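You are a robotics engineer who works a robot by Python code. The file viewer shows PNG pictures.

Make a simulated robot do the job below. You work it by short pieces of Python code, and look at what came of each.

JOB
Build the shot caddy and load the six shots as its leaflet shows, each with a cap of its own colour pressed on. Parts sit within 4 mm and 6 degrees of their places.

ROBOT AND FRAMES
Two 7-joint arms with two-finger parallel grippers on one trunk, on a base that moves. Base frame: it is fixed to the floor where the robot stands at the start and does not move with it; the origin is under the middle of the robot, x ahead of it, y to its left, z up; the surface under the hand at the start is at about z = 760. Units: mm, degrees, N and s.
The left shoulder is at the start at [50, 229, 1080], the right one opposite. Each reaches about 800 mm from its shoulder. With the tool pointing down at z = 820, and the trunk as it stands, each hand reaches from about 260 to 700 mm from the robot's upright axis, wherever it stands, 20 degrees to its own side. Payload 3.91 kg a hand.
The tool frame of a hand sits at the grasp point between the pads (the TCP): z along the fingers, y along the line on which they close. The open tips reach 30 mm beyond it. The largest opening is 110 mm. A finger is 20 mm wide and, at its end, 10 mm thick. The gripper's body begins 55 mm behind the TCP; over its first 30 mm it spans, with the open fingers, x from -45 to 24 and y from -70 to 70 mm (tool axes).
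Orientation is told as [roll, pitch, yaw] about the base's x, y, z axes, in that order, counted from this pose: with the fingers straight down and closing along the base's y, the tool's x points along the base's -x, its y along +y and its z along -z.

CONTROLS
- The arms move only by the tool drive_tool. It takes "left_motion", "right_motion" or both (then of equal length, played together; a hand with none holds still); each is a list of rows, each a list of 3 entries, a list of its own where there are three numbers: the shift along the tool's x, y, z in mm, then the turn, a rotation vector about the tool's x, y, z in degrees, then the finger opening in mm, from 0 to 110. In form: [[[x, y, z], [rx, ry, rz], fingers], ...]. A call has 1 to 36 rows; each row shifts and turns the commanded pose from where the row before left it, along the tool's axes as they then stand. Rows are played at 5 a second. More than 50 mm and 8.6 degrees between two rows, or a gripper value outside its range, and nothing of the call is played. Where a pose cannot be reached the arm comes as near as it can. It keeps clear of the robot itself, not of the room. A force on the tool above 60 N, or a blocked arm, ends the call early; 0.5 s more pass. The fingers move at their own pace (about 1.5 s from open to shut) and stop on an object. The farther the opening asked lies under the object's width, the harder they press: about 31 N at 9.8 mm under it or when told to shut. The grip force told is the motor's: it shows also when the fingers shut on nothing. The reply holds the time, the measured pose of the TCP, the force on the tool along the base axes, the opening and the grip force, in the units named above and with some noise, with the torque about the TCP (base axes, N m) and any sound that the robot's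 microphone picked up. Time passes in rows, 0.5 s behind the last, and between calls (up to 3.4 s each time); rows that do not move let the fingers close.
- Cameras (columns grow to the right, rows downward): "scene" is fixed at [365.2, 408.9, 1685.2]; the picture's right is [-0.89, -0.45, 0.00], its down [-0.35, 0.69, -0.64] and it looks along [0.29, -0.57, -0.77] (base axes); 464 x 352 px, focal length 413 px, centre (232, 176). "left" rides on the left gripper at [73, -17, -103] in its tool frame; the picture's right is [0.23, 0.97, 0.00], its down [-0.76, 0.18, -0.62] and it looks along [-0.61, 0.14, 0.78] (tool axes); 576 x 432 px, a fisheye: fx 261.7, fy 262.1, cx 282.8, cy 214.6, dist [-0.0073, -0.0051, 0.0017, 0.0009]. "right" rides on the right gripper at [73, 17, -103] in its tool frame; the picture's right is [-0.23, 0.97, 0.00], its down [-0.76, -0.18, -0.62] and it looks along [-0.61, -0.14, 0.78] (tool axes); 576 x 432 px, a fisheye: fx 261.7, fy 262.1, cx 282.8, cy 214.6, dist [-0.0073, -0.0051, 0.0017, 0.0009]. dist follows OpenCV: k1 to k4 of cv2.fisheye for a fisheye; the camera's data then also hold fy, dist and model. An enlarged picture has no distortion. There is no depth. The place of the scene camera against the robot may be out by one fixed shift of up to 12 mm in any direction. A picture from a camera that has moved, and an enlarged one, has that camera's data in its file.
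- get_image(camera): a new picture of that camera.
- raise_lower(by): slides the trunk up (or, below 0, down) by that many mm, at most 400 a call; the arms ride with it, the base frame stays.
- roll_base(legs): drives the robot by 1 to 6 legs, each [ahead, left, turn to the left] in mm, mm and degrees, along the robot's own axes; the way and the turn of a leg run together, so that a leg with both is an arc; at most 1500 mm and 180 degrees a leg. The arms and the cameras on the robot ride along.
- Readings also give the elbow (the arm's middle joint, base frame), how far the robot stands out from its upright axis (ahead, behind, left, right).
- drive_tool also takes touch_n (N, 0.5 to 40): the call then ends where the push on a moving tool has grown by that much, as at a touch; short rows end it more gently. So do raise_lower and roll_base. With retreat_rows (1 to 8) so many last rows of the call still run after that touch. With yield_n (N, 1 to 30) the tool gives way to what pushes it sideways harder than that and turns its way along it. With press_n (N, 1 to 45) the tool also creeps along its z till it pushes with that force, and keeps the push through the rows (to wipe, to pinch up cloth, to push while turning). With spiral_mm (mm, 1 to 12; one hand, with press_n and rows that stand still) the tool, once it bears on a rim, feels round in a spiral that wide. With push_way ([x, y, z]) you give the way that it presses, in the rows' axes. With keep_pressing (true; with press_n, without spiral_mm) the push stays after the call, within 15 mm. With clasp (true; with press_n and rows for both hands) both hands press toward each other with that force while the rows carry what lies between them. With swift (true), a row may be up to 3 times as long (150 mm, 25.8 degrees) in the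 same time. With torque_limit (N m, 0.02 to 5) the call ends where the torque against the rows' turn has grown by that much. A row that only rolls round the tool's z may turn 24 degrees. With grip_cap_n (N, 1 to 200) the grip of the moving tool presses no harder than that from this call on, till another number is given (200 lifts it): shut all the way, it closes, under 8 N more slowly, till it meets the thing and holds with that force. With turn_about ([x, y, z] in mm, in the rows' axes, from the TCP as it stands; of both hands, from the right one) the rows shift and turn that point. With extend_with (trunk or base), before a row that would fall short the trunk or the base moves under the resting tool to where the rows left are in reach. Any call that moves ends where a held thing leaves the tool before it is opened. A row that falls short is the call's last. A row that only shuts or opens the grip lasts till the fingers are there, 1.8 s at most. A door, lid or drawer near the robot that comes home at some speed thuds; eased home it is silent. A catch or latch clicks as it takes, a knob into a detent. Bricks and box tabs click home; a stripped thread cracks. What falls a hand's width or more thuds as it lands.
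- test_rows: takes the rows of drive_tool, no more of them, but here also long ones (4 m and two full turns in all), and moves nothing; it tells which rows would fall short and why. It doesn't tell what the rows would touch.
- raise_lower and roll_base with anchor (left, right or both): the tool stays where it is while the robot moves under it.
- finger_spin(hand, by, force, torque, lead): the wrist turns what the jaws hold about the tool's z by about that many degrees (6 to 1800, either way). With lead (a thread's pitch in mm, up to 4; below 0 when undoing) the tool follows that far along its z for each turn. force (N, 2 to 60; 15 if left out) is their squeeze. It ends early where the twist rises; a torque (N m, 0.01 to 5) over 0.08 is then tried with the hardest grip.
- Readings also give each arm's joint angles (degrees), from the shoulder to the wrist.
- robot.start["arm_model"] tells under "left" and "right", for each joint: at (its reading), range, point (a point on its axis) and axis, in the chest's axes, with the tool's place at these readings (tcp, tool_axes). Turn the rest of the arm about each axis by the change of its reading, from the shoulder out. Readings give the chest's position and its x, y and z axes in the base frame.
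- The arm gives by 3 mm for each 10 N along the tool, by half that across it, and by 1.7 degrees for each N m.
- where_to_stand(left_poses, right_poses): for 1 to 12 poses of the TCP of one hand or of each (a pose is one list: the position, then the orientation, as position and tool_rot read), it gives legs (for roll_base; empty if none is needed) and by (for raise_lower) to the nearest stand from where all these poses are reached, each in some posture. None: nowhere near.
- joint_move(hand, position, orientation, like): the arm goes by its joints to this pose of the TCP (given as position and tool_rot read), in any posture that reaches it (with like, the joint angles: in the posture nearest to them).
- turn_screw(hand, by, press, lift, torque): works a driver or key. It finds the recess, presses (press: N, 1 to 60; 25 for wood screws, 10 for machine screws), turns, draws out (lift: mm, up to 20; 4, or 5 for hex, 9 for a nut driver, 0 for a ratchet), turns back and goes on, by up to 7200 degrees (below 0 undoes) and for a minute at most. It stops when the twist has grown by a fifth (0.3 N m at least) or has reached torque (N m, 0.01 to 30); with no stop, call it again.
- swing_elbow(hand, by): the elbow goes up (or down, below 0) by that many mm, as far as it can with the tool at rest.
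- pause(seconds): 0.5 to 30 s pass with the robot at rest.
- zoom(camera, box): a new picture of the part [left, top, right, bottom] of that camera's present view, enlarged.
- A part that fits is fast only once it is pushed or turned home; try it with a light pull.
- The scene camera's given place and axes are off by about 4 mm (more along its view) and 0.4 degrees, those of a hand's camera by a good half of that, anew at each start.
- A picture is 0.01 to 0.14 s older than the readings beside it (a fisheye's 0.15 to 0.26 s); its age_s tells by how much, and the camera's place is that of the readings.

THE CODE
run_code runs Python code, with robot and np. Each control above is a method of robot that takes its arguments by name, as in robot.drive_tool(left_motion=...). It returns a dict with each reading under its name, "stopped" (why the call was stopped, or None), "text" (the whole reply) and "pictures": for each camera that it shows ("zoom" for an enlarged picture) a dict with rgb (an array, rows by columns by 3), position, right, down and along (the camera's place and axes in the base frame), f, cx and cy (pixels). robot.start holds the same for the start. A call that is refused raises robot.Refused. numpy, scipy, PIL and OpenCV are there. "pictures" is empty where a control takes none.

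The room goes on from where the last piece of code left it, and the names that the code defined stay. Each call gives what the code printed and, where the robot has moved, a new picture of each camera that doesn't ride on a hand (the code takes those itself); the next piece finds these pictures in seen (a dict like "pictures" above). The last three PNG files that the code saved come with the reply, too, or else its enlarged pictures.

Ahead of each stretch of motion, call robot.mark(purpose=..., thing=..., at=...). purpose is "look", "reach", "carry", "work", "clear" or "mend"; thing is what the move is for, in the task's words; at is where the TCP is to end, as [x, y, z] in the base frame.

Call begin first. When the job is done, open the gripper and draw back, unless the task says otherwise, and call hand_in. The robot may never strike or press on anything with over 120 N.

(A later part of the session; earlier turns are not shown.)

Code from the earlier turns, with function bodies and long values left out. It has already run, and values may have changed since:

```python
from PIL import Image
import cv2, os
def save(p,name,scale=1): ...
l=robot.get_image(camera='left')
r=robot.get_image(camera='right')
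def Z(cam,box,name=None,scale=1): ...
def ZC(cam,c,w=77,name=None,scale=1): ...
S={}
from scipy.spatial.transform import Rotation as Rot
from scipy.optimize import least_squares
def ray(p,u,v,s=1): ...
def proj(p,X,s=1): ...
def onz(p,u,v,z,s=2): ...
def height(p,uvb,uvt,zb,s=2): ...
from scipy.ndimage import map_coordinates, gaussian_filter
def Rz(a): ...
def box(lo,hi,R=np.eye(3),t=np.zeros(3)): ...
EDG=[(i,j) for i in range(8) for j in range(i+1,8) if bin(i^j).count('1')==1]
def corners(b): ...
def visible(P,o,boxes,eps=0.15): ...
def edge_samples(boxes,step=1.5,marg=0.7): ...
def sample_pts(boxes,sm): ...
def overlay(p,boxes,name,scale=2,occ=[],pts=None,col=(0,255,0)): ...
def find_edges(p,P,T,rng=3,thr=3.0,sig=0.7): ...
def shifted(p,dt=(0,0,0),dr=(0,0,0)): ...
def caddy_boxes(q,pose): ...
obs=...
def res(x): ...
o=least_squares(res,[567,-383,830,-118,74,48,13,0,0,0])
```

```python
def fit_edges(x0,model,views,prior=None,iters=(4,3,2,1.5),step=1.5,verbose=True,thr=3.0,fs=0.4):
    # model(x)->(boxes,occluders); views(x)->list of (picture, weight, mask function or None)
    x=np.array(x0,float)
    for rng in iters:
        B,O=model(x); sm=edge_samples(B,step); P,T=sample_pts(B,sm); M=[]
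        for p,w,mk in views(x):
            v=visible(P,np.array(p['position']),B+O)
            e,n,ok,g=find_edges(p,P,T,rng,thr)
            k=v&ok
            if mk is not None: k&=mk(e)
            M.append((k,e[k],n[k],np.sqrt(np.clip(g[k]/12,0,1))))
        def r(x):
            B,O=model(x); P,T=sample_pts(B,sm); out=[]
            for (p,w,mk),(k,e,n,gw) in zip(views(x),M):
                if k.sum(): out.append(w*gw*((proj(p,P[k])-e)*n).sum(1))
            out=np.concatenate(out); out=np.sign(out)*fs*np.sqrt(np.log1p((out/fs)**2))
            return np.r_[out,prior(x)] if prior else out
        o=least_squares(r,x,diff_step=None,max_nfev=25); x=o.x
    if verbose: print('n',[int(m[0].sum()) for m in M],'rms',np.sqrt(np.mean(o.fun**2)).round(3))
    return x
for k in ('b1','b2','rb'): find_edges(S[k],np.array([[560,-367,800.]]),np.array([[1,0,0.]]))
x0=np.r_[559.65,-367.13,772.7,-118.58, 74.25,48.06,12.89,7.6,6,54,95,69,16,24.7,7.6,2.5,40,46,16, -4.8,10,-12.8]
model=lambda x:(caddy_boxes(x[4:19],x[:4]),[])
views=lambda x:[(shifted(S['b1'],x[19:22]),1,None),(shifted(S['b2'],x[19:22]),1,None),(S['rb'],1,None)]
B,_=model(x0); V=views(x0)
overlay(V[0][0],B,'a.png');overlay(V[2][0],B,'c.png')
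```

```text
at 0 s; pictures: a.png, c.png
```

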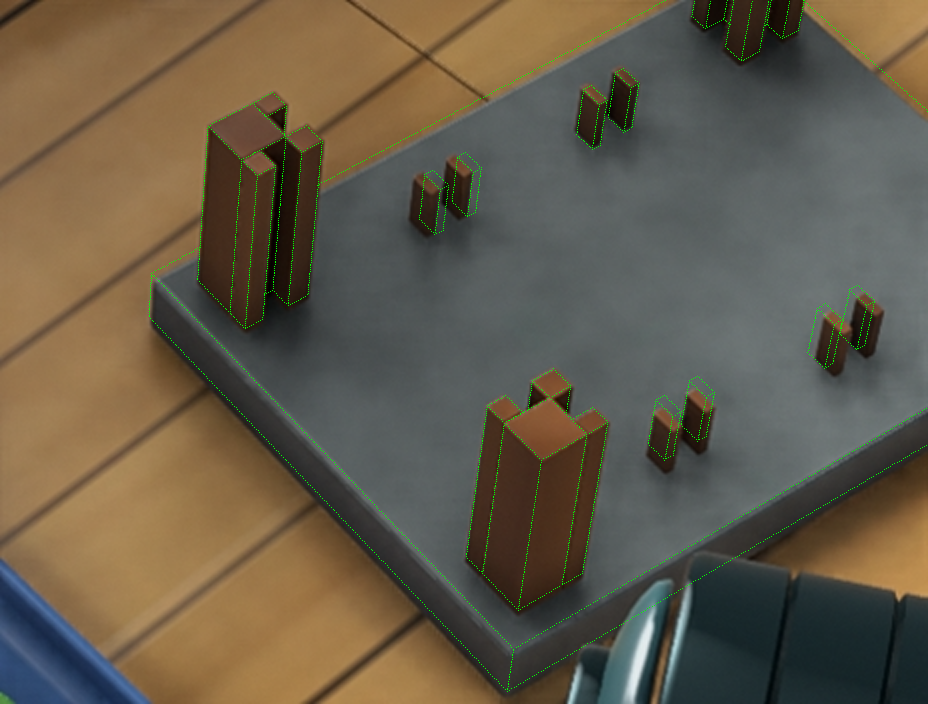

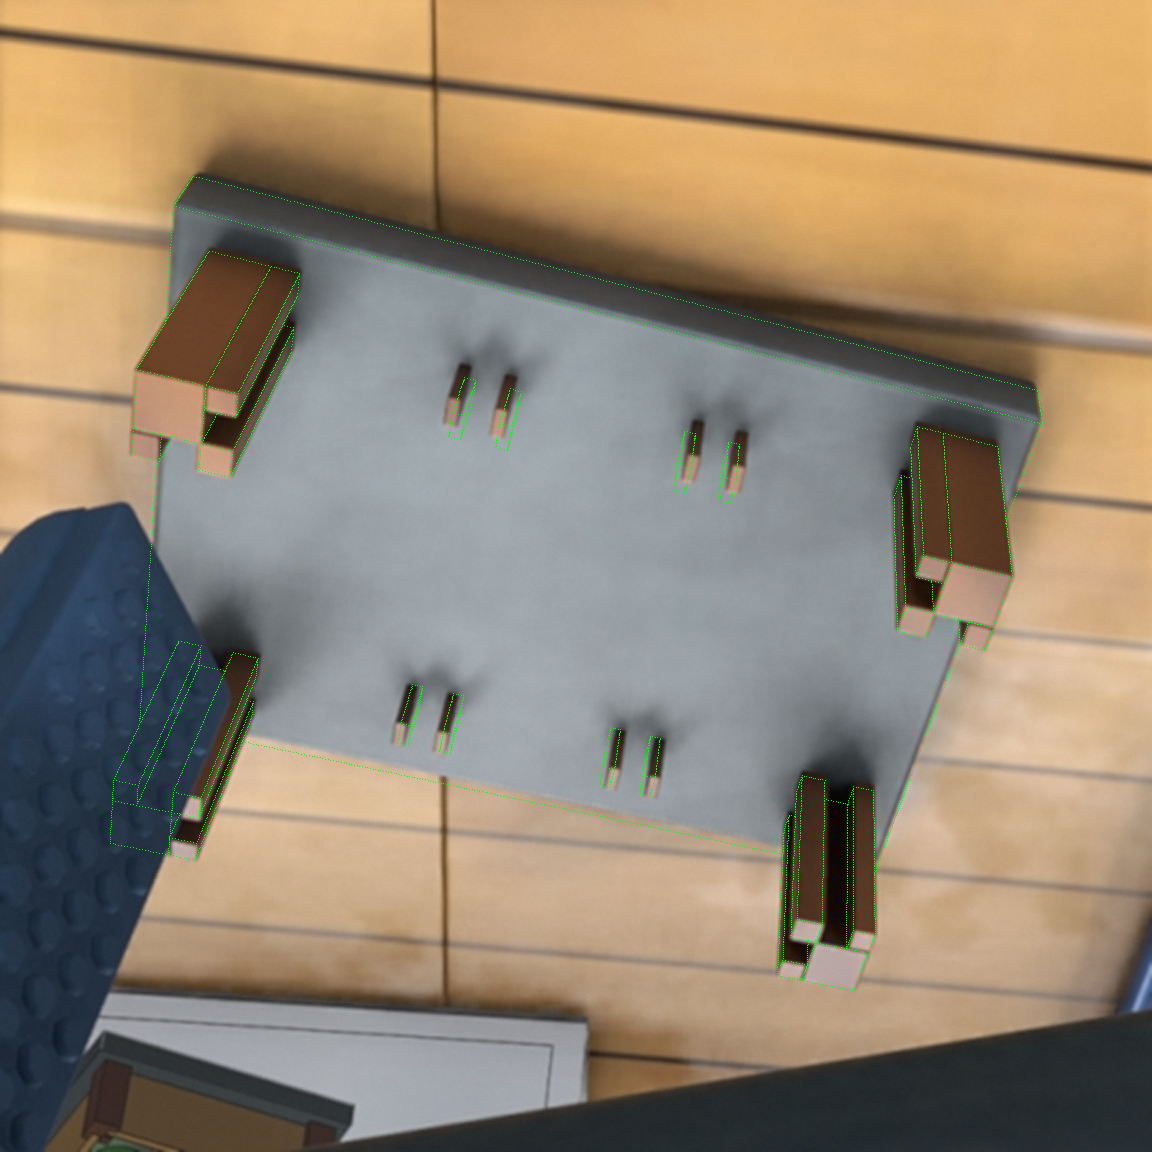

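```python
x0=np.r_[559.65,-367.13,772.7,-118.58, 74.25,48.06,12.89,7.6,6,54,95,68.5,16,25.8,7.6,2.5,41.3,47.3,16.5, -4.8,10,-12.8,0,0,0]
views=lambda x:[(shifted(S['b1'],x[19:22],x[22:25]),1,None),(shifted(S['b2'],x[19:22],x[22:25]),1,None),(S['rb'],1,lambda e:~((e[:,0]<118)&(e[:,1]>250)&(e[:,0]<118-(e[:,1]-350)*0.42)))]
xc=fit_edges(x0,model,views,prior=lambda x:np.r_[x[19:22]/8*0.3,x[22:25]/0.3*0.3])
print(dict(zip('x y z yaw a b c s f h W D th cx cg ct cy0 cy1 ch dx dy dz rx ry rz'.split(),xc.round(2))))
B,_=model(xc); V=views(xc)
overlay(V[0][0],B,'a.png');overlay(V[1][0],B,'b.png');overlay(V[2][0],B,'c.png')
```

```text
n [1025, 1069, 1411] rms 0.303
{'x': np.float64(559.37), 'y': np.float64(-366.99), 'z': np.float64(771.16), 'yaw': np.float64(-118.45), 'a': np.float64(74.46), 'b': np.float64(48.39), 'c': np.float64(12.73), 's': np.float64(7.54), 'f': np.float64(6.5), 'h': np.float64(56.16), 'W': np.float64(94.87), 'D': np.float64(68.78), 'th': np.float64(17.77), 'cx': np.float64(26.09), 'cg': np.float64(7.18), 'ct': np.float64(2.87), 'cy0': np.float64(41.58), 'cy1': np.float64(48.21), 'ch': np.float64(15.66), 'dx': np.float64(-5.57), 'dy': np.float64(8.45), 'dz': np.float64(-8.87), 'rx': np.float64(0.13), 'ry': np.float64(0.13), 'rz': np.float64(0.17)}
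at 0 s; pictures: a.png, b.png, c.png
```

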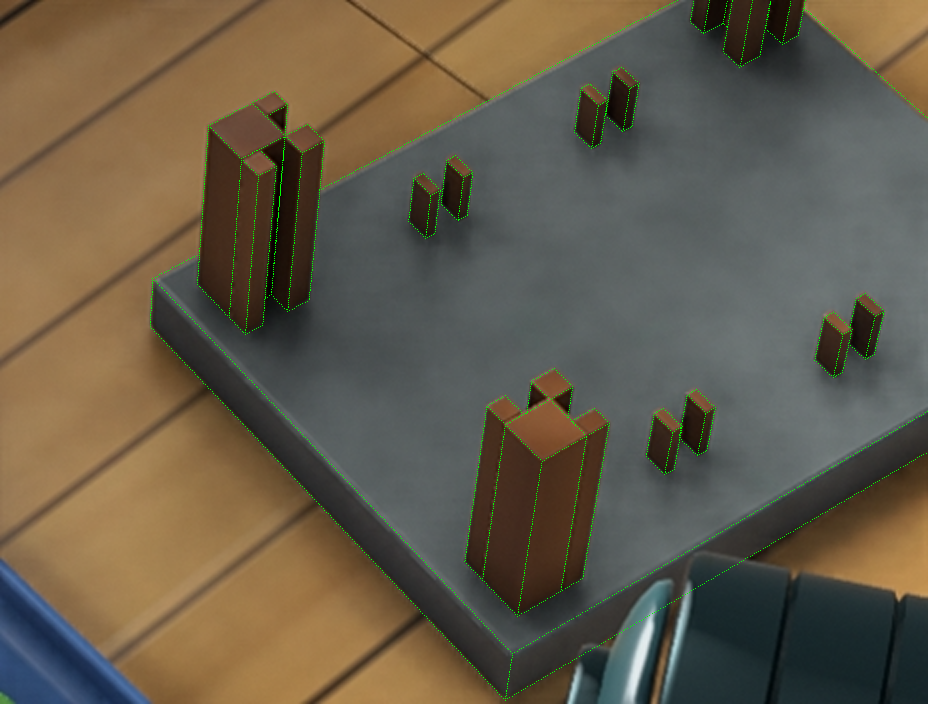

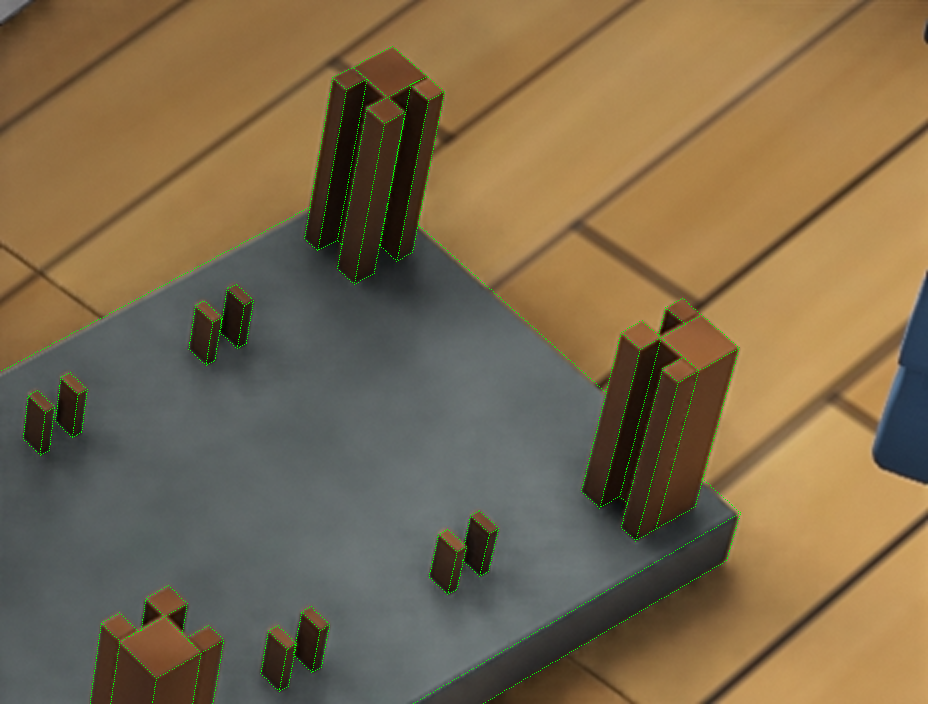

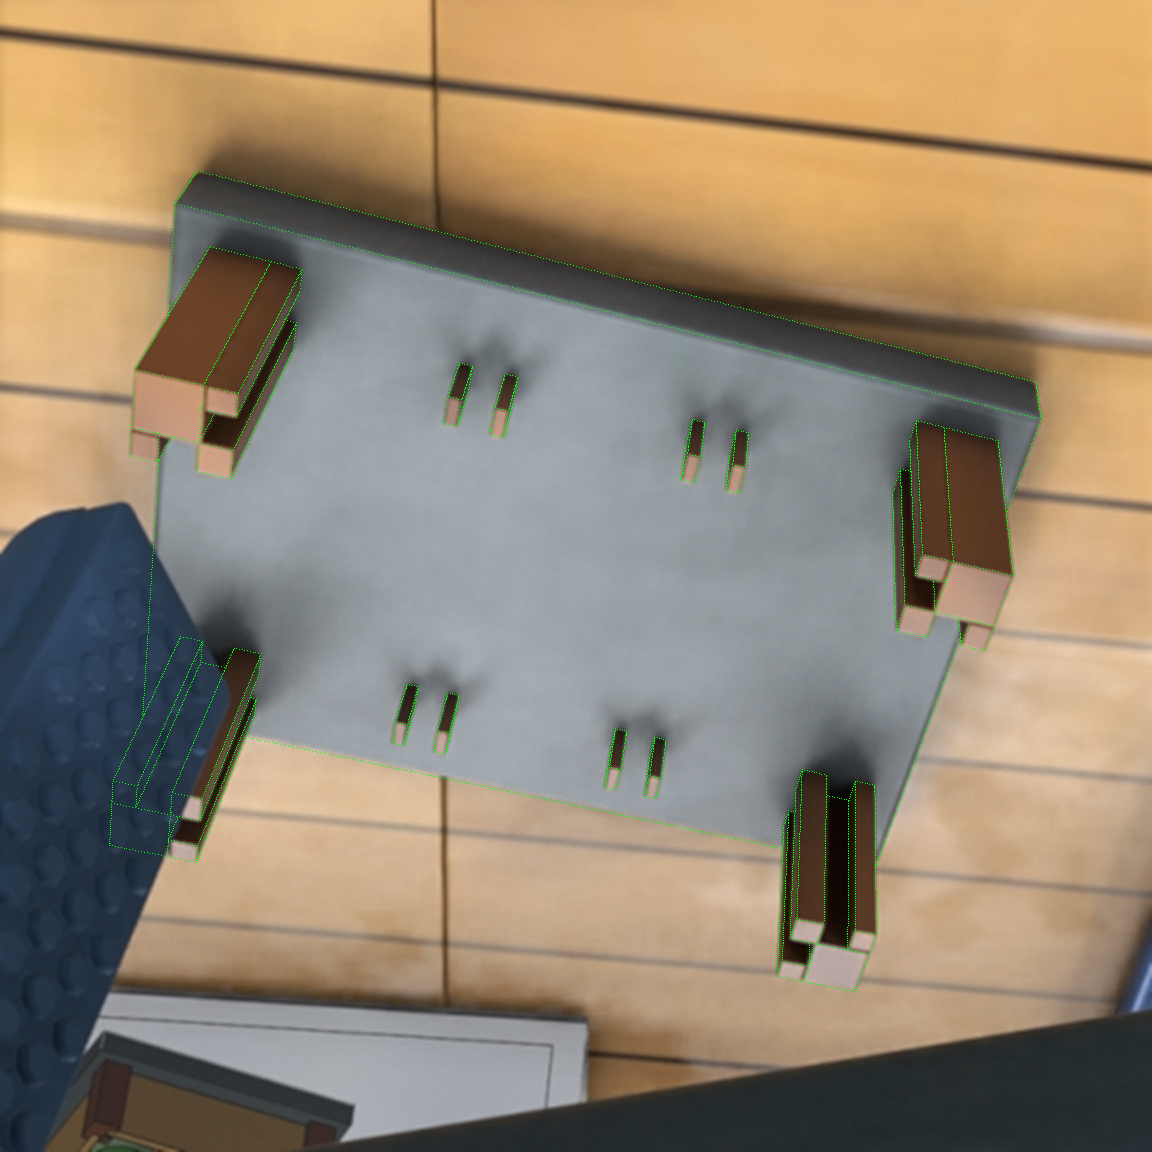

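```python
sc_dt=xc[19:22].copy(); sc_dr=xc[22:25].copy()
def SC(p): return shifted(p,sc_dt,sc_dr)
ZT=756
pan={}
for nm,k,b1,b2 in [('L1','a',(180,575),(735,338)),('L2','d',(303,662),(660,170)),('C1','b',(170,370),(505,165)),('C2','b',(330,542),(666,328)),('E1','c',(222,435),(579,212)),('E2','c',(372,625),(735,388)),('D','e',(182,492),(824,145))]:
    p=SC(S[k]); A=onz(p,*b1,ZT); Bq=onz(p,*b2,ZT); d=Bq-A; yaw=np.degrees(np.arctan2(d[1],d[0])); c=(A+Bq)/2
    n=np.array([-d[1],d[0],0])/np.linalg.norm(d)
    if n@(p['position']-c)>0: n=-n
    c=c+n*3
    m=lambda x:([box([-x[3]/2,-x[4]/2,0],[x[3]/2,x[4]/2,x[5]],Rz(x[2]),[x[0],x[1],ZT])],[])
    x=fit_edges([c[0],c[1],yaw,np.linalg.norm(d),6,54],m,lambda x:[(p,1,None)],verbose=False,prior=lambda x:[(x[4]-6)*0.5])
    pan[nm]=dict(x=x,k=k); print(nm,x)
S['g']=ZC('scene',(122,196),80,'a.png',2)
S['h']=ZC('scene',(88,232),90,'b.png',2)
S['i']=ZC('scene',(150,290),90,'c.png',2)
p0=SC(robot.start['pictures']['scene'])
print('edge',[onz(p0,u,v,754,1) for u,v in [(215,342),(270,291),(400,168),(445,130)]])
```

```text
L1 [ 870.41 -179.03 -122.4   146.68    5.73   55.21]
L2 [611.06 -87.02 -94.74 145.68   4.91  54.26]
C1 [ 752.02 -167.98 -114.06   96.28    4.52   53.5 ]
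C2 [ 696.71 -143.04 -114.07   95.78    4.64   53.73]
E1 [ 809.71  -39.29 -114.02   94.32    4.7    53.2 ]
E2 [ 754.39  -14.56 -113.89   94.12    5.     56.29]
D [ 723.42   42.16 -119.93  149.06    4.69   53.59]
edge [array([522.09, 176.68, 754.  ]), array([462.29,  15.65, 754.  ]), array([ 274.45, -505.32,  754.  ]), array([ 182.33, -729.78,  754.  ])]
at 0 s; pictures: a.png, b.png, c.png
```

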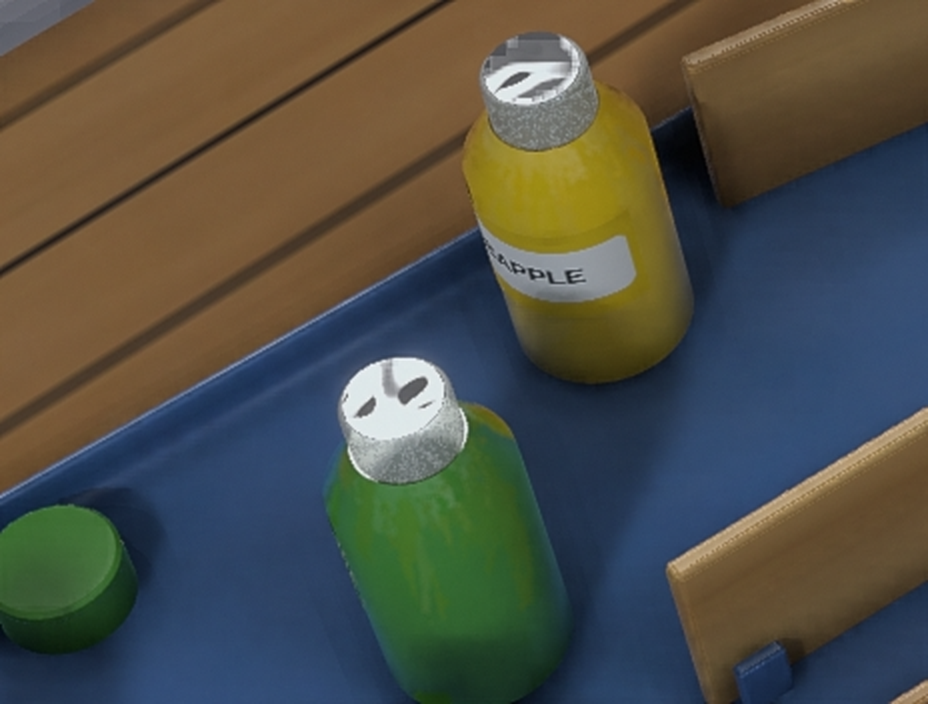

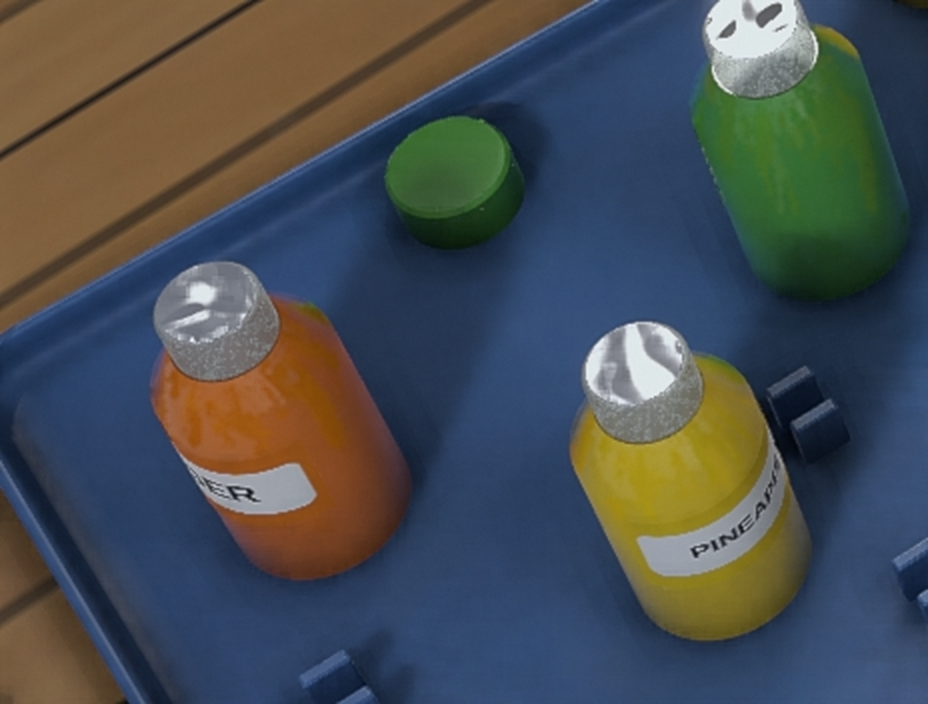

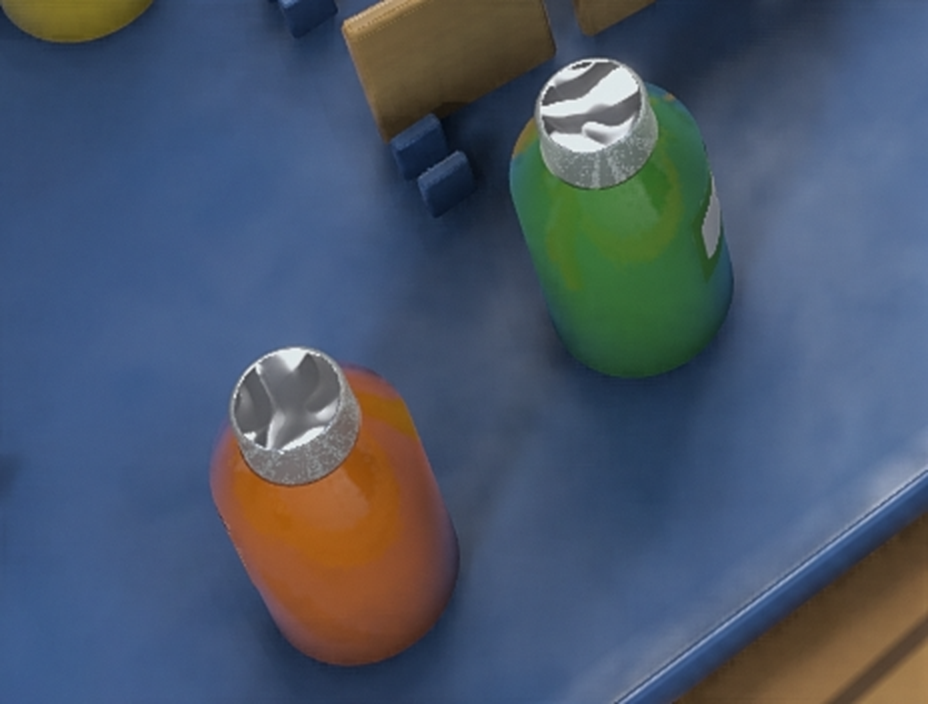

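```python
def circ_fit(p,c,r,z,arc=None,iters=(5,3,2),fixr=False):
    x=np.array([c[0],c[1],r],float)
    th=np.radians(np.arange(0,360,5))
    for rng in iters:
        if arc is not None:
            v=np.array(p['position'])[:2]-x[:2]; th=np.arctan2(v[1],v[0])+np.radians(np.arange(-arc,arc+1,4))
        pts=lambda x:np.c_[x[0]+x[2]*np.cos(th),x[1]+x[2]*np.sin(th),np.full(len(th),z)]
        e,n,ok,g=find_edges(p,pts(x),np.c_[-np.sin(th),np.cos(th),0*th],rng)
        o=least_squares(lambda x:np.r_[((proj(p,pts(x))-e)*n).sum(1)[ok],(x[2]-r)*(100 if fixr else 0.01)],x,loss='cauchy',f_scale=0.5); x=o.x
    return x
bot={}
for nm,k,top,fb in [('Y1','g',(533,68),(603,382)),('G1','g',(395,399),None),('O1','h',(211,304),(318,578)),('Y2','h',(637,364),(722,640)),('G2','i',(590,104),(645,377)),('O2','i',(288,400),(368,664))]:
    p=SC(S[k])
    if fb:
        F=onz(p,*fb,ZT); v=F-p['position']; v[2]=0; v/=np.linalg.norm(v); c=F+v*21
        x=circ_fit(p,c,21,ZT+1,arc=70)
        o,d=ray(p,*top,2); t=np.dot(x[:2]-o[:2],d[:2])/np.dot(d[:2],d[:2]); print(nm,x,o+t*d)
    bot[nm]=onz(p,*top,ZT+100); print('   top',bot[nm],circ_fit(p,bot[nm],12,ZT+100))
caps={}
for nm,k,uv in [('o1','a',(663,494)),('g1','b',(759,376)),('y1','d',(562,625)),('o2','f',(316,388)),('y2','f',(411,613)),('g2','h',(449,166))]:
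    p=SC(S[k]); c=onz(p,*uv,ZT+17); caps[nm]=circ_fit(p,c,16,ZT+17); print(nm,caps[nm],circ_fit(p,c,16,ZT,arc=60))
```

```text
Y1 [918.56 -74.42  21.72] [915.47 -77.89 846.13]
   top [908.86 -72.01 856.  ] [909.1  -71.82  10.6 ]
   top [880.71  15.75 856.  ] [881.27  15.69  10.66]
O1 [954.84 137.06  21.41] [951.46 130.1  842.6 ]
   top [941.94 134.72 856.  ] [942.99 134.61  11.09]
Y2 [857.03 104.49  21.37] [853.6   99.17 843.91]
   top [846.43 103.79 856.  ] [847.17 103.84  10.66]
G2 [689.5  113.85  21.45] [686.45 110.6  847.68]
   top [683.17 113.68 856.  ] [682.96 113.68  10.88]
O2 [707.96 200.42  19.37] [704.22 194.64 849.65]
   top [701.58 196.35 856.  ] [701.94 196.18  10.62]
o1 [ 810.75 -177.89   15.44] [ 811.93 -179.44   15.51]
g1 [ 643.98 -171.65   15.38] [ 644.75 -173.03   15.5 ]
y1 [567.56 -38.67  15.47] [567.57 -38.67  16.  ]
o2 [880.44 194.02  15.56] [882.04 193.37  15.67]
y2 [826.07 226.79  15.59] [828.1  226.29  16.25]
g2 [975.02  47.19  15.53] [976.62  46.25  15.54]
at 0 s; pictures: none, as the robot has not moved
```

```python
a=Z('left',[200,0,480,280],'a.png',1.5)
b=Z('scene',[250,180,464,352],'b.png',2)
c=Z('right',[130,0,450,200],'c.png',1.5)
pl=l['pictures']['left']
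for uv in [(340,5),(325,2),(355,2)]:
    print([onz(pl,*uv,z,1) for z in (0,200,300)])
poses=[[[559,-367,850],[0,0,-28]],[[870,-179,815],[0,0,-32]],[[917,-76,840],[0,0,0]],[[953,134,840],[0,0,0]],[[976,47,790],[0,0,0]],[[827,227,790],[0,0,0]],[[568,-39,790],[0,0,0]]]
try:
    w=robot.where_to_stand(right_poses=[p[0]+p[1] for p in poses]); print(w['text'])
except Exception as e:
    print(e)
    w=robot.where_to_stand(right_poses=poses); print(w['text'])
w=robot.where_to_stand(left_poses=[p[0]+p[1] for p in poses]); print(w['text'])
```

```text
[array([132.13, 233.47,   0.  ]), array([169.29, 200.56, 200.  ]), array([187.87, 184.1 , 300.  ])]
[array([138.88, 173.53,   0.  ]), array([174.83, 151.41, 200.  ]), array([192.8 , 140.34, 300.  ])]
[array([ 97.07, 287.41,   0.  ]), array([140.54, 244.78, 200.  ]), array([162.28, 223.47, 300.  ])]
legs: [[225.0, 225.0, 0.0], [0.0, 0.0, 60.0]]
by: 0.0
legs: [[225.0, 225.0, 0.0], [0.0, 0.0, -90.0]]
by: 0.0
at 0 s; pictures: scene, a.png, b.png, c.png
```

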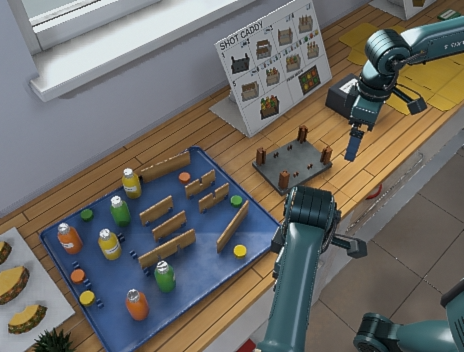

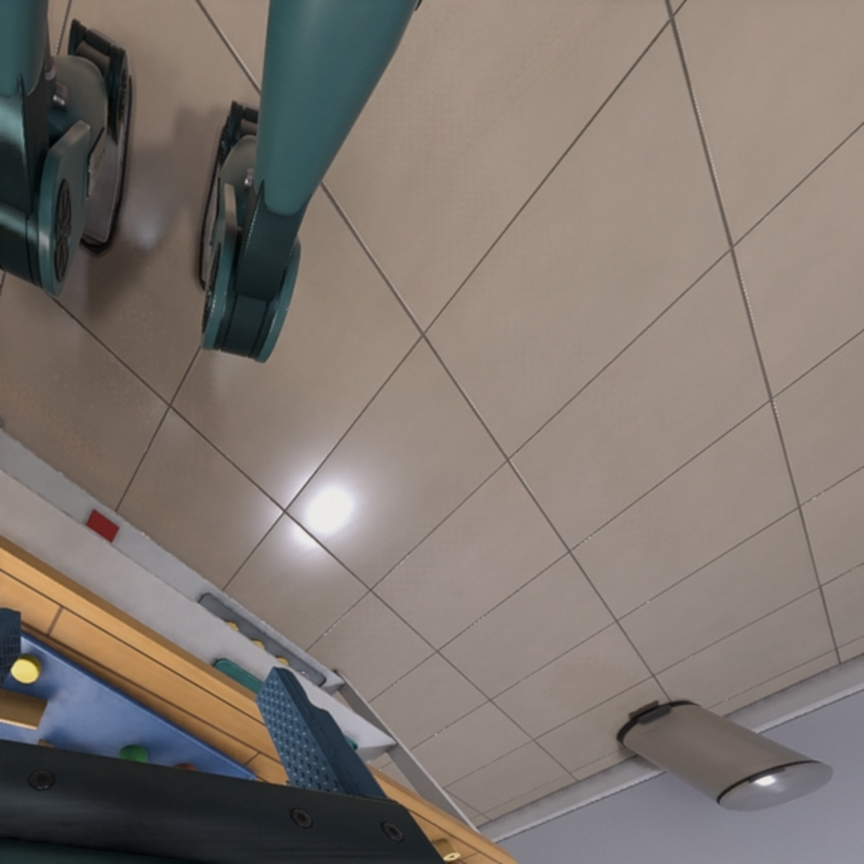

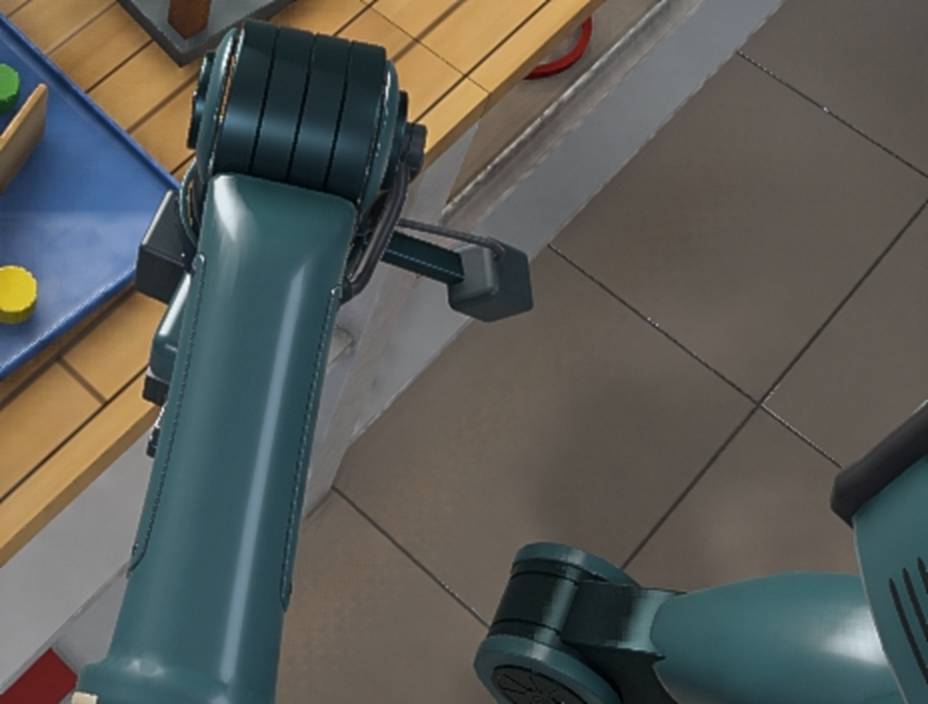

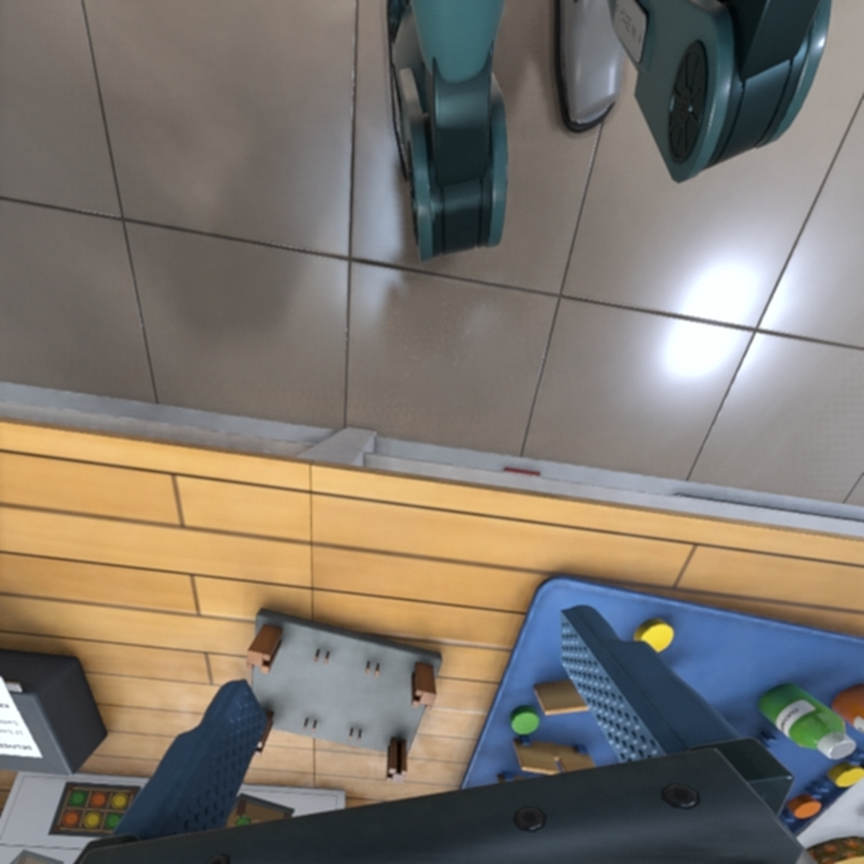

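```python
def tri(*rs):
    A=np.zeros((3,3));b_=np.zeros(3)
    for o,d in rs:
        M=np.eye(3)-np.outer(d,d);A+=M;b_+=M@o
    X=np.linalg.solve(A,b_); return X,[round(float(np.linalg.norm(np.cross(X-o,d))),1) for o,d in rs]
print('Lknee tip outer',tri(ray(a,265,360,1.5),ray(SC(b),480,660,2)))
print('Lknee inner',tri(ray(a,203,348,1.5),ray(c,680,182,1.5)), tri(ray(c,680,182,1.5),ray(SC(b),522,548,2)))
print('Rknee inner',tri(ray(a,55,295,1.5),ray(c,497,243,1.5)))
print('Rknee outer',onz(c,422,262,430,1.5),'Ltoe',onz(c,580,131,20,1.5))
print('edge',[onz(c,u,v,756,1.5) for u,v in [(0,420),(312,462),(600,490),(860,520)]],[onz(SC(b),u,v,756,2) for u,v in [(0,545),(490,100),(590,5)]])
print('plant',tri(ray(r['pictures']['right'],528,222),ray(p0,55,340)))
AM=robot.start['arm_model']
def fk(hand,q):
    m=AM[hand]; R=np.eye(3); t=np.zeros(3); pts=[];ax=[]
    for i in range(7):
        a_=np.array(m['axis'][i]);a_=a_/np.linalg.norm(a_); p_=np.array(m['point'][i])
        pts.append(R@p_+t); ax.append(R@a_)
        Ri=Rot.from_rotvec(a_*np.radians(q[i]-m['at'][i])).as_matrix()
        t=t+R@(p_-Ri@p_); R=R@Ri
    return R@np.array(m['tcp'])+t,R@np.array(m['tool_axes']).T,np.array(pts),np.array(ax)
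R0=np.diag([-1.,1,-1])
def Rtool(rpy): return Rot.from_euler('xyz',rpy,degrees=True).as_matrix()@R0
def ik(hand,pos,R,q0):
    rg=np.array(AM[hand]['range'])
    def f(q):
        p_,R_,_,_=fk(hand,q)
        return np.r_[p_-pos,Rot.from_matrix(R_@R.T).as_rotvec()*200,(q-q0)*0.004]
    o=least_squares(f,np.clip(q0,rg[:,0]+3.1,rg[:,1]-3.1),bounds=(rg[:,0]+3,rg[:,1]-3),max_nfev=60)
    return o.x,np.linalg.norm(o.fun[:6])
T=[('L2',[611,-87,812],-95),('cad',[559,-367,890],-118),('cadB',[605,-392,830],-118),('cadF',[513,-342,830],-118),('L1',[870,-179,812],-122),('E2',[754,-15,812],-114),('cadR',[522,-436,890],-208),('cadL',[596,-298,830],-208),
('Y1',[917,-76,865],-120),('O1',[953,134,865],-120),('cadBR',[557,-425,930],-120),('g2',[976,47,790],-120),('y2',[827,227,790],-120),('y1',[568,-39,790],-120)]
def evalstand(x,y,h,dz=0):
    q=np.array(AM['right']['at']); Rb=Rz(h)
    print('stand',x,y,h,'n',round(0.937*x-0.35*y))
    for nm,p_,yw in T:
        q,e=ik('right',Rb.T@(np.array(p_)-[x,y,1080+dz]),Rb.T@Rtool([0,0,yw]),q)
        print('  ',nm,q.round(0),round(e,1),'elbow',(Rb@fk('right',q)[2][3]+[x,y,1080+dz]).round(0))
evalstand(225,225,60); evalstand(240,170,55)
```

```text
Lknee tip outer (array([281.19,  95.46, 887.6 ]), [13.3, 13.3])
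Lknee inner (array([211.04, 103.99, 403.1 ]), [2.3, 2.3]) (array([253.44, -42.95, 729.27]), [7.5, 7.5])
Rknee inner (array([ 212.61, -103.26,  417.49]), [1.9, 1.9])
Rknee outer [ 211.28 -192.57  430.  ] Ltoe [ 65.75 110.91  20.  ]
edge [array([ 268.56, -549.73,  756.  ]), array([ 349.61, -323.83,  756.  ]), array([423.77, -94.19, 756.  ]), array([499.56, 129.02, 756.  ])] [array([506.99,  98.5 , 756.  ]), array([ 350.14, -318.74,  756.  ]), array([ 310.85, -429.42,  756.  ])]
plant (array([798.05, 339.26, 806.46]), [9.1, 9.1])
stand 225 225 60 n 132
   L2 [ -30.  125. -105.  129.  -94.  -42.  -32.] 0.0 elbow [ 717.   88. 1222.]
   cad [ -63.   72. -129.   66.  -77.  -98.    7.] 0.0 elbow [ 647.  -82. 1040.]
   cadB [ -61.   67. -127.   49.  -75.  -90.   20.] 0.0 elbow [ 630.  -92. 1025.]
   cadF [ -54.   72. -126.   77.  -80.  -90.   -3.] 0.0 elbow [ 651.  -75. 1025.]
   L1 [ -63.  109.  -83.   62. -115.  -66.   55.] 0.0 elbow [ 745.   70. 1116.]
   E2 [ -53.  139.  -77.  116. -103.  -45.   26.] 0.0 elbow [ 727.  201. 1209.]
   cadR [ -63.   56. -144.   52.  -58. -100.  103.] 21.9 elbow [ 581. -119. 1012.]
   cadL [ -43.   89. -127.   84.  -90.  -80.   93.] 0.0 elbow [ 704.  -22. 1072.]
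   Y1 [ -63.  126.  -83.   70. -116.  -69.   62.] 0.0 elbow [ 750.  154. 1154.]
   O1 [ -53.  144.  -58.   76. -143.  -54.   96.] 0.0 elbow [ 717.  228. 1217.]
   cadBR [ -63.   63. -144.   58.  -62. -102.   16.] 29.1 elbow [ 613. -104. 1026.]
   g2 [ -63.  126.  -52.   60. -144.  -53.   91.] 0.0 elbow [ 752.  159. 1146.]
   y2 [ -43.  144.  -37.  106. -161.  -21.  112.] 11.5 elbow [ 703.  211. 1249.]
   y1 [  28.  142. -128.  140. -161.    6.   42.] 0.0 elbow [ 564.  -53. 1280.]
stand 240 170 55 n 165
   L2 [  10.  140. -106.  141.  -19.   -2. -113.] 0.9 elbow [ 606.  -78. 1302.]
   cad [  31.  144. -144.   91.    8.   44. -144.] 5.1 elbow [ 534. -144. 1282.]
   cadB [  47.  139. -144.   78.   -5.   43. -131.] 0.0 elbow [ 528. -186. 1225.]
   cadF [  35.  144. -144.  101.   -7.   30. -132.] 32.9 elbow [ 525. -156. 1270.]
   L1 [  4. 120. -86.  80. -11.  41. -83.] 0.0 elbow [ 680.  -88. 1216.]
   E2 [-13. 138. -67. 124. -11.  13. -73.] 0.0 elbow [ 670.   -0. 1290.]
   cadR [ -63.   75. -126.   71.  100.   97.  -90.] 0.0 elbow [ 646. -164. 1047.]
   cadL [ -58.  106. -103.  104.   86.   71.  -95.] 0.0 elbow [ 736.  -51. 1118.]
   Y1 [ -54.  140.  -71.   82.   50.   57. -110.] 0.0 elbow [ 738.  111. 1208.]
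   O1 [-45. 144. -35.  78.   5.  48. -57.] 0.0 elbow [ 718.  120. 1242.]
   cadBR [  38.  144. -144.   71.   -4.   58. -134.] 18.8 elbow [ 519. -165. 1261.]
   g2 [  81.   90. -101.   67.  -82.   71.  -29.] 0.0 elbow [ 721.  -83. 1073.]
   y2 [  83.   82. -101.  103.  -95.   73.   16.] 0.0 elbow [ 740.  -47. 1069.]
   y1 [  50.  144. -121.  141. -103.   30.  -15.] 38.4 elbow [ 509. -189. 1227.]
at 0 s; pictures: none, as the robot has not moved
```

```python
def rodr(a,th):
    K=np.array([[0,-a[2],a[1]],[a[2],0,-a[0]],[-a[1],a[0],0]]); return np.eye(3)+np.sin(th)*K+(1-np.cos(th))*K@K
_AM={h:dict(ax=np.array(AM[h]['axis'])/np.linalg.norm(AM[h]['axis'],axis=1,keepdims=True),pt=np.array(AM[h]['point']),at=np.array(AM[h]['at']),tcp=np.array(AM[h]['tcp']),R=np.array(AM[h]['tool_axes']).T,rg=np.array(AM[h]['range'])) for h in AM}
def fk(hand,q):
    m=_AM[hand]; R=np.eye(3); t=np.zeros(3); pts=[];ax=[]
    for i in range(7):
        a_=m['ax'][i]; p_=m['pt'][i]; pts.append(R@p_+t); ax.append(R@a_)
        Ri=rodr(a_,np.radians(q[i]-m['at'][i])); t=t+R@(p_-Ri@p_); R=R@Ri
    return R@m['tcp']+t,R@m['R'],np.array(pts),np.array(ax)
def ik2(hand,pos,R,q,n=12,null=0.3):
    rg=_AM[hand]['rg']; q=q.copy()
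    for it in range(n+3):
        p_,R_,pts,ax=fk(hand,q)
        e=np.r_[pos-p_,Rot.from_matrix(R@R_.T).as_rotvec()*200]
        J=np.r_[np.cross(ax,p_-pts).T,ax.T*200]*np.pi/180
        Ji=J.T@np.linalg.inv(J@J.T+np.eye(6)*0.02)
        g=(np.exp(-(q-rg[:,0])/12)-np.exp(-(rg[:,1]-q)/12))*30*null*(it<n)
        dq=Ji@e+(np.eye(7)-Ji@J)@g
        dq*=min(1,10/np.abs(dq).max()); q=np.clip(q+dq,rg[:,0],rg[:,1])
    return q,np.linalg.norm(e)
NV=np.array([0.9466,-0.3223]);UV=np.array([0.3223,0.9466])
def evalstand(hand,n,u,th,T,dz=0,verbose=True):
    h=-18.8+th; x,y=n*NV+u*UV; Rb=Rz(h); q=_AM[hand]['at'].copy(); rg=_AM[hand]['rg']
    p_,R_,_,_=fk(hand,q); P=Rb@p_+[x,y,1080+dz]; yw0=h; worst=[]
    if verbose: print('stand',hand,round(x),round(y),h)
    for nm,p1,yw in T:
        p1=np.array(p1,float); N=int(max(np.linalg.norm(p1-P)/60,abs(yw-yw0)/15))+1
        for s in np.linspace(0,1,N+1)[1:]:
            q,e=ik2(hand,Rb.T@(P+(p1-P)*s-[x,y,1080+dz]),Rb.T@Rtool([0,0,yw0+(yw-yw0)*s]),q,n=4 if s<1 else 15)
        P=p1;yw0=yw; mg=np.minimum(q-rg[:,0],rg[:,1]-q)
        worst.append((round(mg.min()),round(e),nm))
        if verbose: print('  ',nm,q.round(0),'err',round(e,1),'margin',round(mg.min()),'elbow',(Rb@fk(hand,q)[2][3]+[x,y,1080+dz]).round(0))
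    return worst
TL=[('L2',[611,-87,812],85),('cad',[559,-367,890],62),('cadB',[605,-392,830],62),('L1',[870,-179,812],58),('cadF',[513,-342,830],62),('E2',[754,-15,812],66),('cadR',[522,-436,890],-28),('cadL',[596,-298,830],-28),('D',[723,42,812],60),
('Y1',[917,-76,865],60),('cadBR',[557,-425,930],60),('O1',[953,134,865],60),('g2',[976,47,790],60),('y2',[827,227,790],60),('y1',[568,-39,790],60)]
evalstand('left',130,80,-55,TL); evalstand('left',150,100,-70,TL); evalstand('right',130,300,55,T)
```

```text
stand left 149 34 -73.8
   L2 [  85.  106. -104.  134. -102.   76.    8.] err 0.0 margin 10 elbow [ 655.  200. 1081.]
   cad [ 95.  52. -97.  92. -87.  87.  -4.] err 0.0 margin 28 elbow [ 662.  -85. 1095.]
   cadB [ 89.  49. -99.  78. -89.  80. -14.] err 0.0 margin 35 elbow [ 655. -100. 1073.]
   L1 [ 84.  78. -99.  62. -84.  77. -65.] err 0.0 margin 38 elbow [ 693.   55. 1069.]
   cadF [ 88.  52. -98. 101. -93.  81.   6.] err 0.0 margin 34 elbow [ 662.  -86. 1070.]
   E2 [  81.  116. -100.  109.  -92.   72.  -46.] err 0.0 margin 31 elbow [ 627.  241. 1094.]
   cadR [ 92.  37. -93.  76. -88.  88. -95.] err 0.0 margin 27 elbow [ 619. -151. 1087.]
   cadL [ 88.  65. -98. 103. -93.  80. -96.] err 0.0 margin 35 elbow [ 686.  -16. 1071.]
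   D [  78.  127. -101.  118.  -93.   69.  -56.] err 0.0 margin 20 elbow [ 584.  284. 1113.]
   Y1 [ 80.  90. -85.  60. -87.  85. -76.] err 0.0 margin 30 elbow [ 686.  116. 1078.]
   cadBR [ 95.  41. -91.  75. -87.  93. -12.] err 0.0 margin 22 elbow [ 632. -134. 1102.]
   O1 [  89.  105.  -96.   46.  -85.   85. -105.] err 0.0 margin 30 elbow [ 659.  192. 1079.]
   g2 [  77.   84. -115.   28.  -56.   72. -108.] err 0.0 margin 26 elbow [ 690.   92. 1061.]
   y2 [  75.  130. -110.   81.  -74.   61. -101.] err 0.0 margin 17 elbow [ 570.  294. 1121.]
   y1 [  56.  112.  -92.  144. -111.   61.   -9.] err 0.0 margin 0 elbow [ 644.  208. 1133.]
stand left 174 46 -88.8
   L2 [  80.  131. -106.  142. -105.   70.    6.] err 0.0 margin 2 elbow [ 648.  192. 1109.]
   cad [ 89.  73. -89. 106. -90.  90.   3.] err 0.0 margin 25 elbow [ 698. -100. 1079.]
   cadB [ 84.  72. -93.  94. -93.  81.  -7.] err 0.0 margin 34 elbow [ 694. -109. 1067.]
   L1 [ 78. 103. -97.  76. -82.  73. -62.] err 0.0 margin 42 elbow [ 709.   60. 1089.]
   cadF [ 79.  72. -89. 114. -97.  83.  13.] err 0.0 margin 30 elbow [ 695. -106. 1059.]
   E2 [  65.  137. -102.  116.  -85.   57.  -50.] err 0.0 margin 10 elbow [ 625.  202. 1166.]
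   cadR [ 78.  58. -74.  92. -96.  96. -87.] err 0.0 margin 19 elbow [ 661. -171. 1049.]
   cadL [ 68.  87. -79. 115. -96.  81. -91.] err 0.0 margin 29 elbow [ 714.  -26. 1071.]
   D [  48.  144. -106.  122.  -76.   38.  -65.] err 0.0 margin 3 elbow [ 600.  186. 1236.]
   Y1 [ 46. 116. -82.  71. -61.  67. -80.] err 0.0 margin 31 elbow [ 690.   90. 1163.]
   cadBR [ 74.  61. -60.  91. -98. 105.  -3.] err 0.0 margin 10 elbow [ 669. -157. 1043.]
   O1 [  75.  127. -103.   52.  -68.   76. -109.] err 0.0 margin 20 elbow [ 661.  171. 1118.]
   g2 [  87.  112. -119.   43.  -65.   70. -105.] err 0.0 margin 28 elbow [ 697.  105. 1076.]
   y2 [  64.  144. -126.   81.  -52.   48. -116.] err 0.0 margin 3 elbow [ 596.  227. 1173.]
   y1 [-25. 137. -64. 144. -20. -19. -84.] err 58.7 margin 0 elbow [ 629.  -92. 1273.]
stand right 220 242 36.2
   L2 [ 37. 132. -88. 131. -87.  39. -50.] err 0.0 margin 13 elbow [ 444. -178. 1235.]
   cad [  46.  142. -107.   83.  -43.   56. -105.] err 0.0 margin 5 elbow [ 380. -182. 1235.]
   cadB [  51.  127. -114.   69.  -39.   54. -107.] err 0.0 margin 20 elbow [ 436. -204. 1182.]
   cadF [  41.  140. -120.   93.  -32.   39. -113.] err 0.0 margin 7 elbow [ 395. -178. 1243.]
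   L1 [-15. 102. -27.  59. -55.  62. -63.] err 0.0 margin 45 elbow [ 601. -141. 1131.]
   E2 [ -8. 122. -39. 110. -64.  39. -32.] err 0.0 margin 25 elbow [ 584. -109. 1231.]
   cadR [  41.  132. -124.   64.  -16.   58.  -40.] err 0.0 margin 15 elbow [ 428. -188. 1221.]
   cadL [  18.  131. -105.   96.  -13.   34.  -25.] err 0.0 margin 16 elbow [ 489. -149. 1259.]
   Y1 [-38. 113.  -1.  61. -51.  67. -54.] err 0.0 margin 28 elbow [ 637.  -90. 1163.]
   O1 [-63. 136.  19.  55. -40.  65. -38.] err 0.0 margin 3 elbow [ 690.   40. 1166.]
   cadBR [  52.  138. -105.   64.  -44.   70. -110.] err 0.0 margin 9 elbow [ 385. -195. 1210.]
   g2 [  58.   52.  -34.   38. -124.   91.  -48.] err 0.0 margin 24 elbow [679.   1. 986.]
   y2 [  47.   54.  -46.   89. -114.   96.   -0.] err 0.0 margin 19 elbow [660. -22. 959.]
   y1 [  20.  129.  -83.  142. -113.   28.    6.] err 0.0 margin 2 elbow [ 498. -153. 1249.]
at 0 s; pictures: none, as the robot has not moved
```

```python
evalstand('left',128,135,-56,TL)
np.set_printoptions(precision=4)
for i in range(4):
    g=robot.get_image(camera='left'); p=g['pictures']['left']; print(p['position'],p['right'],p['along'],g.keys())
for i in range(3):
    p=ZC('left',(45,150),130); print(p['position'],p['right'],p['along'],p['f'],p['cx'],p['cy'])
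S['l0']=p; save(p,'a.png',1.5)
t=robot.test_rows(left_motion=[[[0,0,0],[0,0,0],110]]); print(t['text']); print(t.keys())
np.set_printoptions(precision=2)
```

```text
stand left 165 87 -74.8
   L2 [  87.   96. -104.  130. -101.   77.   16.] err 0.0 margin 14 elbow [ 695.  192. 1076.]
   cad [ 95.  43. -98.  80. -86.  86.  -6.] err 0.0 margin 29 elbow [ 651.  -81. 1098.]
   cadB [  89.   39. -100.   65.  -86.   80.  -17.] err 0.0 margin 35 elbow [ 640.  -98. 1071.]
   L1 [ 85.  72. -99.  58. -84.  77. -62.] err 0.0 margin 38 elbow [ 707.   66. 1067.]
   cadF [ 89.  43. -99.  90. -91.  80.   4.] err 0.0 margin 35 elbow [ 652.  -81. 1072.]
   E2 [  84.  110. -101.  110.  -94.   74.  -38.] err 0.0 margin 34 elbow [ 664.  260. 1085.]
   cadR [  93.   27.  -95.   60.  -86.   88. -101.] err 0.0 margin 27 elbow [ 593. -144. 1091.]
   cadL [  89.   57. -100.   94.  -91.   80.  -96.] err 0.0 margin 35 elbow [ 687.  -17. 1074.]
   D [  81.  122. -101.  120.  -96.   72.  -46.] err 0.0 margin 24 elbow [ 626.  310. 1099.]
   Y1 [ 85.  86. -89.  60. -88.  86. -71.] err 0.0 margin 29 elbow [ 707.  138. 1076.]
   cadBR [ 96.  31. -94.  60. -85.  92. -16.] err 0.0 margin 23 elbow [ 609. -129. 1109.]
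   O1 [ 92. 106. -96.  57. -88.  86. -95.] err 0.0 margin 29 elbow [ 673.  243. 1075.]
   g2 [  83.   87. -113.   39.  -66.   71.  -96.] err 0.0 margin 34 elbow [ 706.  145. 1068.]
   y2 [  76.  131. -108.   90.  -80.   62.  -90.] err 0.0 margin 16 elbow [ 587.  343. 1119.]
   y1 [  64.  101.  -93.  141. -110.   69.   -1.] err 0.0 margin 3 elbow [ 687.  212. 1095.]
[ 338.6   50.6 1111.2] [-0.2277  0.9737  0.0013] [ 0.6077  0.1431 -0.7812] dict_keys(['stopped', 'text', 'taken', 'pictures'])
[ 338.6   50.6 1111.2] [-0.2277  0.9737  0.0013] [ 0.6077  0.1431 -0.7812] dict_keys(['stopped', 'text', 'taken', 'pictures'])
[ 338.6   50.6 1111.2] [-0.2277  0.9737  0.0013] [ 0.6077  0.1431 -0.7812] dict_keys(['stopped', 'text', 'taken', 'pictures'])
[ 338.6   50.6 1111.2] [-0.2277  0.9737  0.0013] [ 0.6077  0.1431 -0.7812] dict_keys(['stopped', 'text', 'taken', 'pictures'])
Traceback (most recent call last):
  File "code16", line 7, in <module>
    p=ZC('left',(45,150),130); print(p['position'],p['right'],p['along'],p['f'],p['cx'],p['cy'])
  File "code2", line 8, in ZC
    return Z(cam,[c[0]-w/2,c[1]-h/2,c[0]+w/2,c[1]+h/2],name,scale)
  File "code2", line 3, in Z
    z=robot.zoom(camera=cam,box=box); p=z['pictures']['zoom']
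Refused: -20.0 is not a number from 0 to 576
at 0 s; pictures: none, as the robot has not moved
```

```python
np.set_printoptions(precision=2)
S['l0']=Z('left',[0,95,110,205])
LOG=[]
def show(r):
    print('stopped:',r['stopped'],'| t',r['t'],'| pos',r['left_position'],'rot',r['left_tool_rot'],'F',r['left_contact_force'],'M',r['left_torque'],'w',r['left_gripper_width'],'gf',r['left_finger_force'],'| q',r['left_joint angles'])
    extra=[ln for ln in r['text'].split('\n') if not any(ln.startswith(k) for k in ('t:','left_','right_','trunk travel','robot x','stands out','chest'))]
    if extra: print('   ',extra)
th=np.radians(-74.8); V_=np.array([[np.sin(th),-(1-np.cos(th))],[1-np.cos(th),np.sin(th)]])/th
leg=np.linalg.solve(V_,[164,87]); print(leg)
robot.mark(purpose='reach',thing='stand from where the parts and the caddy base are in reach',at=[338,-291,1007])
cur=robot.roll_base(legs=[[float(leg[0]),float(leg[1]),-74.8]])
print(cur['text'])
g=robot.get_image(camera='left')['pictures']['left']; save(g,'l.png',1.5)
g2=robot.get_image(camera='right')['pictures']['right']; save(g2,'r.png',1.5)
```

```text
[ 83.23 181.33]
t: 3.7
left_position: [338.0, -291.0, 1006.9]
left_tool_rot: [0.0, 0.0, -74.6]
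left_contact_force: [-0.1, 0.3, -0.5]
left_torque: [0.0, -0.01, -0.02]
left_gripper_width: 109.9
left_finger_force: 0.0
left_joint angles: [98.2, 26.6, -78.2, 102.9, -79.2, 103.3, -101.7]
left_elbow: [589.8, -139.5, 1123.8]
right_position: [17.9, -364.8, 1069.2]
right_tool_rot: [0.1, -0.1, -74.5]
right_contact_force: [0.3, -0.9, -0.3]
right_torque: [0.01, -0.02, 0.03]
right_gripper_width: 109.8
right_finger_force: 0.2
right_joint angles: [-21.6, 137.5, 34.4, 107.6, -47.3, 80.8, -142.5]
right_elbow: [-213.1, -175.0, 1292.7]
trunk travel left (down, up): [-300.0, 203.0]
robot x, y, heading: [162.6, 86.6, -74.7]
stands out: [456.0, 295.0, 411.0, 504.0]
chest position: [163.3, 87.2, 1079.7]
chest axes: [[0.2648, -0.9643, 0.0], [0.9643, 0.2648, -0.0002], [0.0002, 0.0, 1.0]]
at 4 s; pictures: scene, l.png, r.png
```

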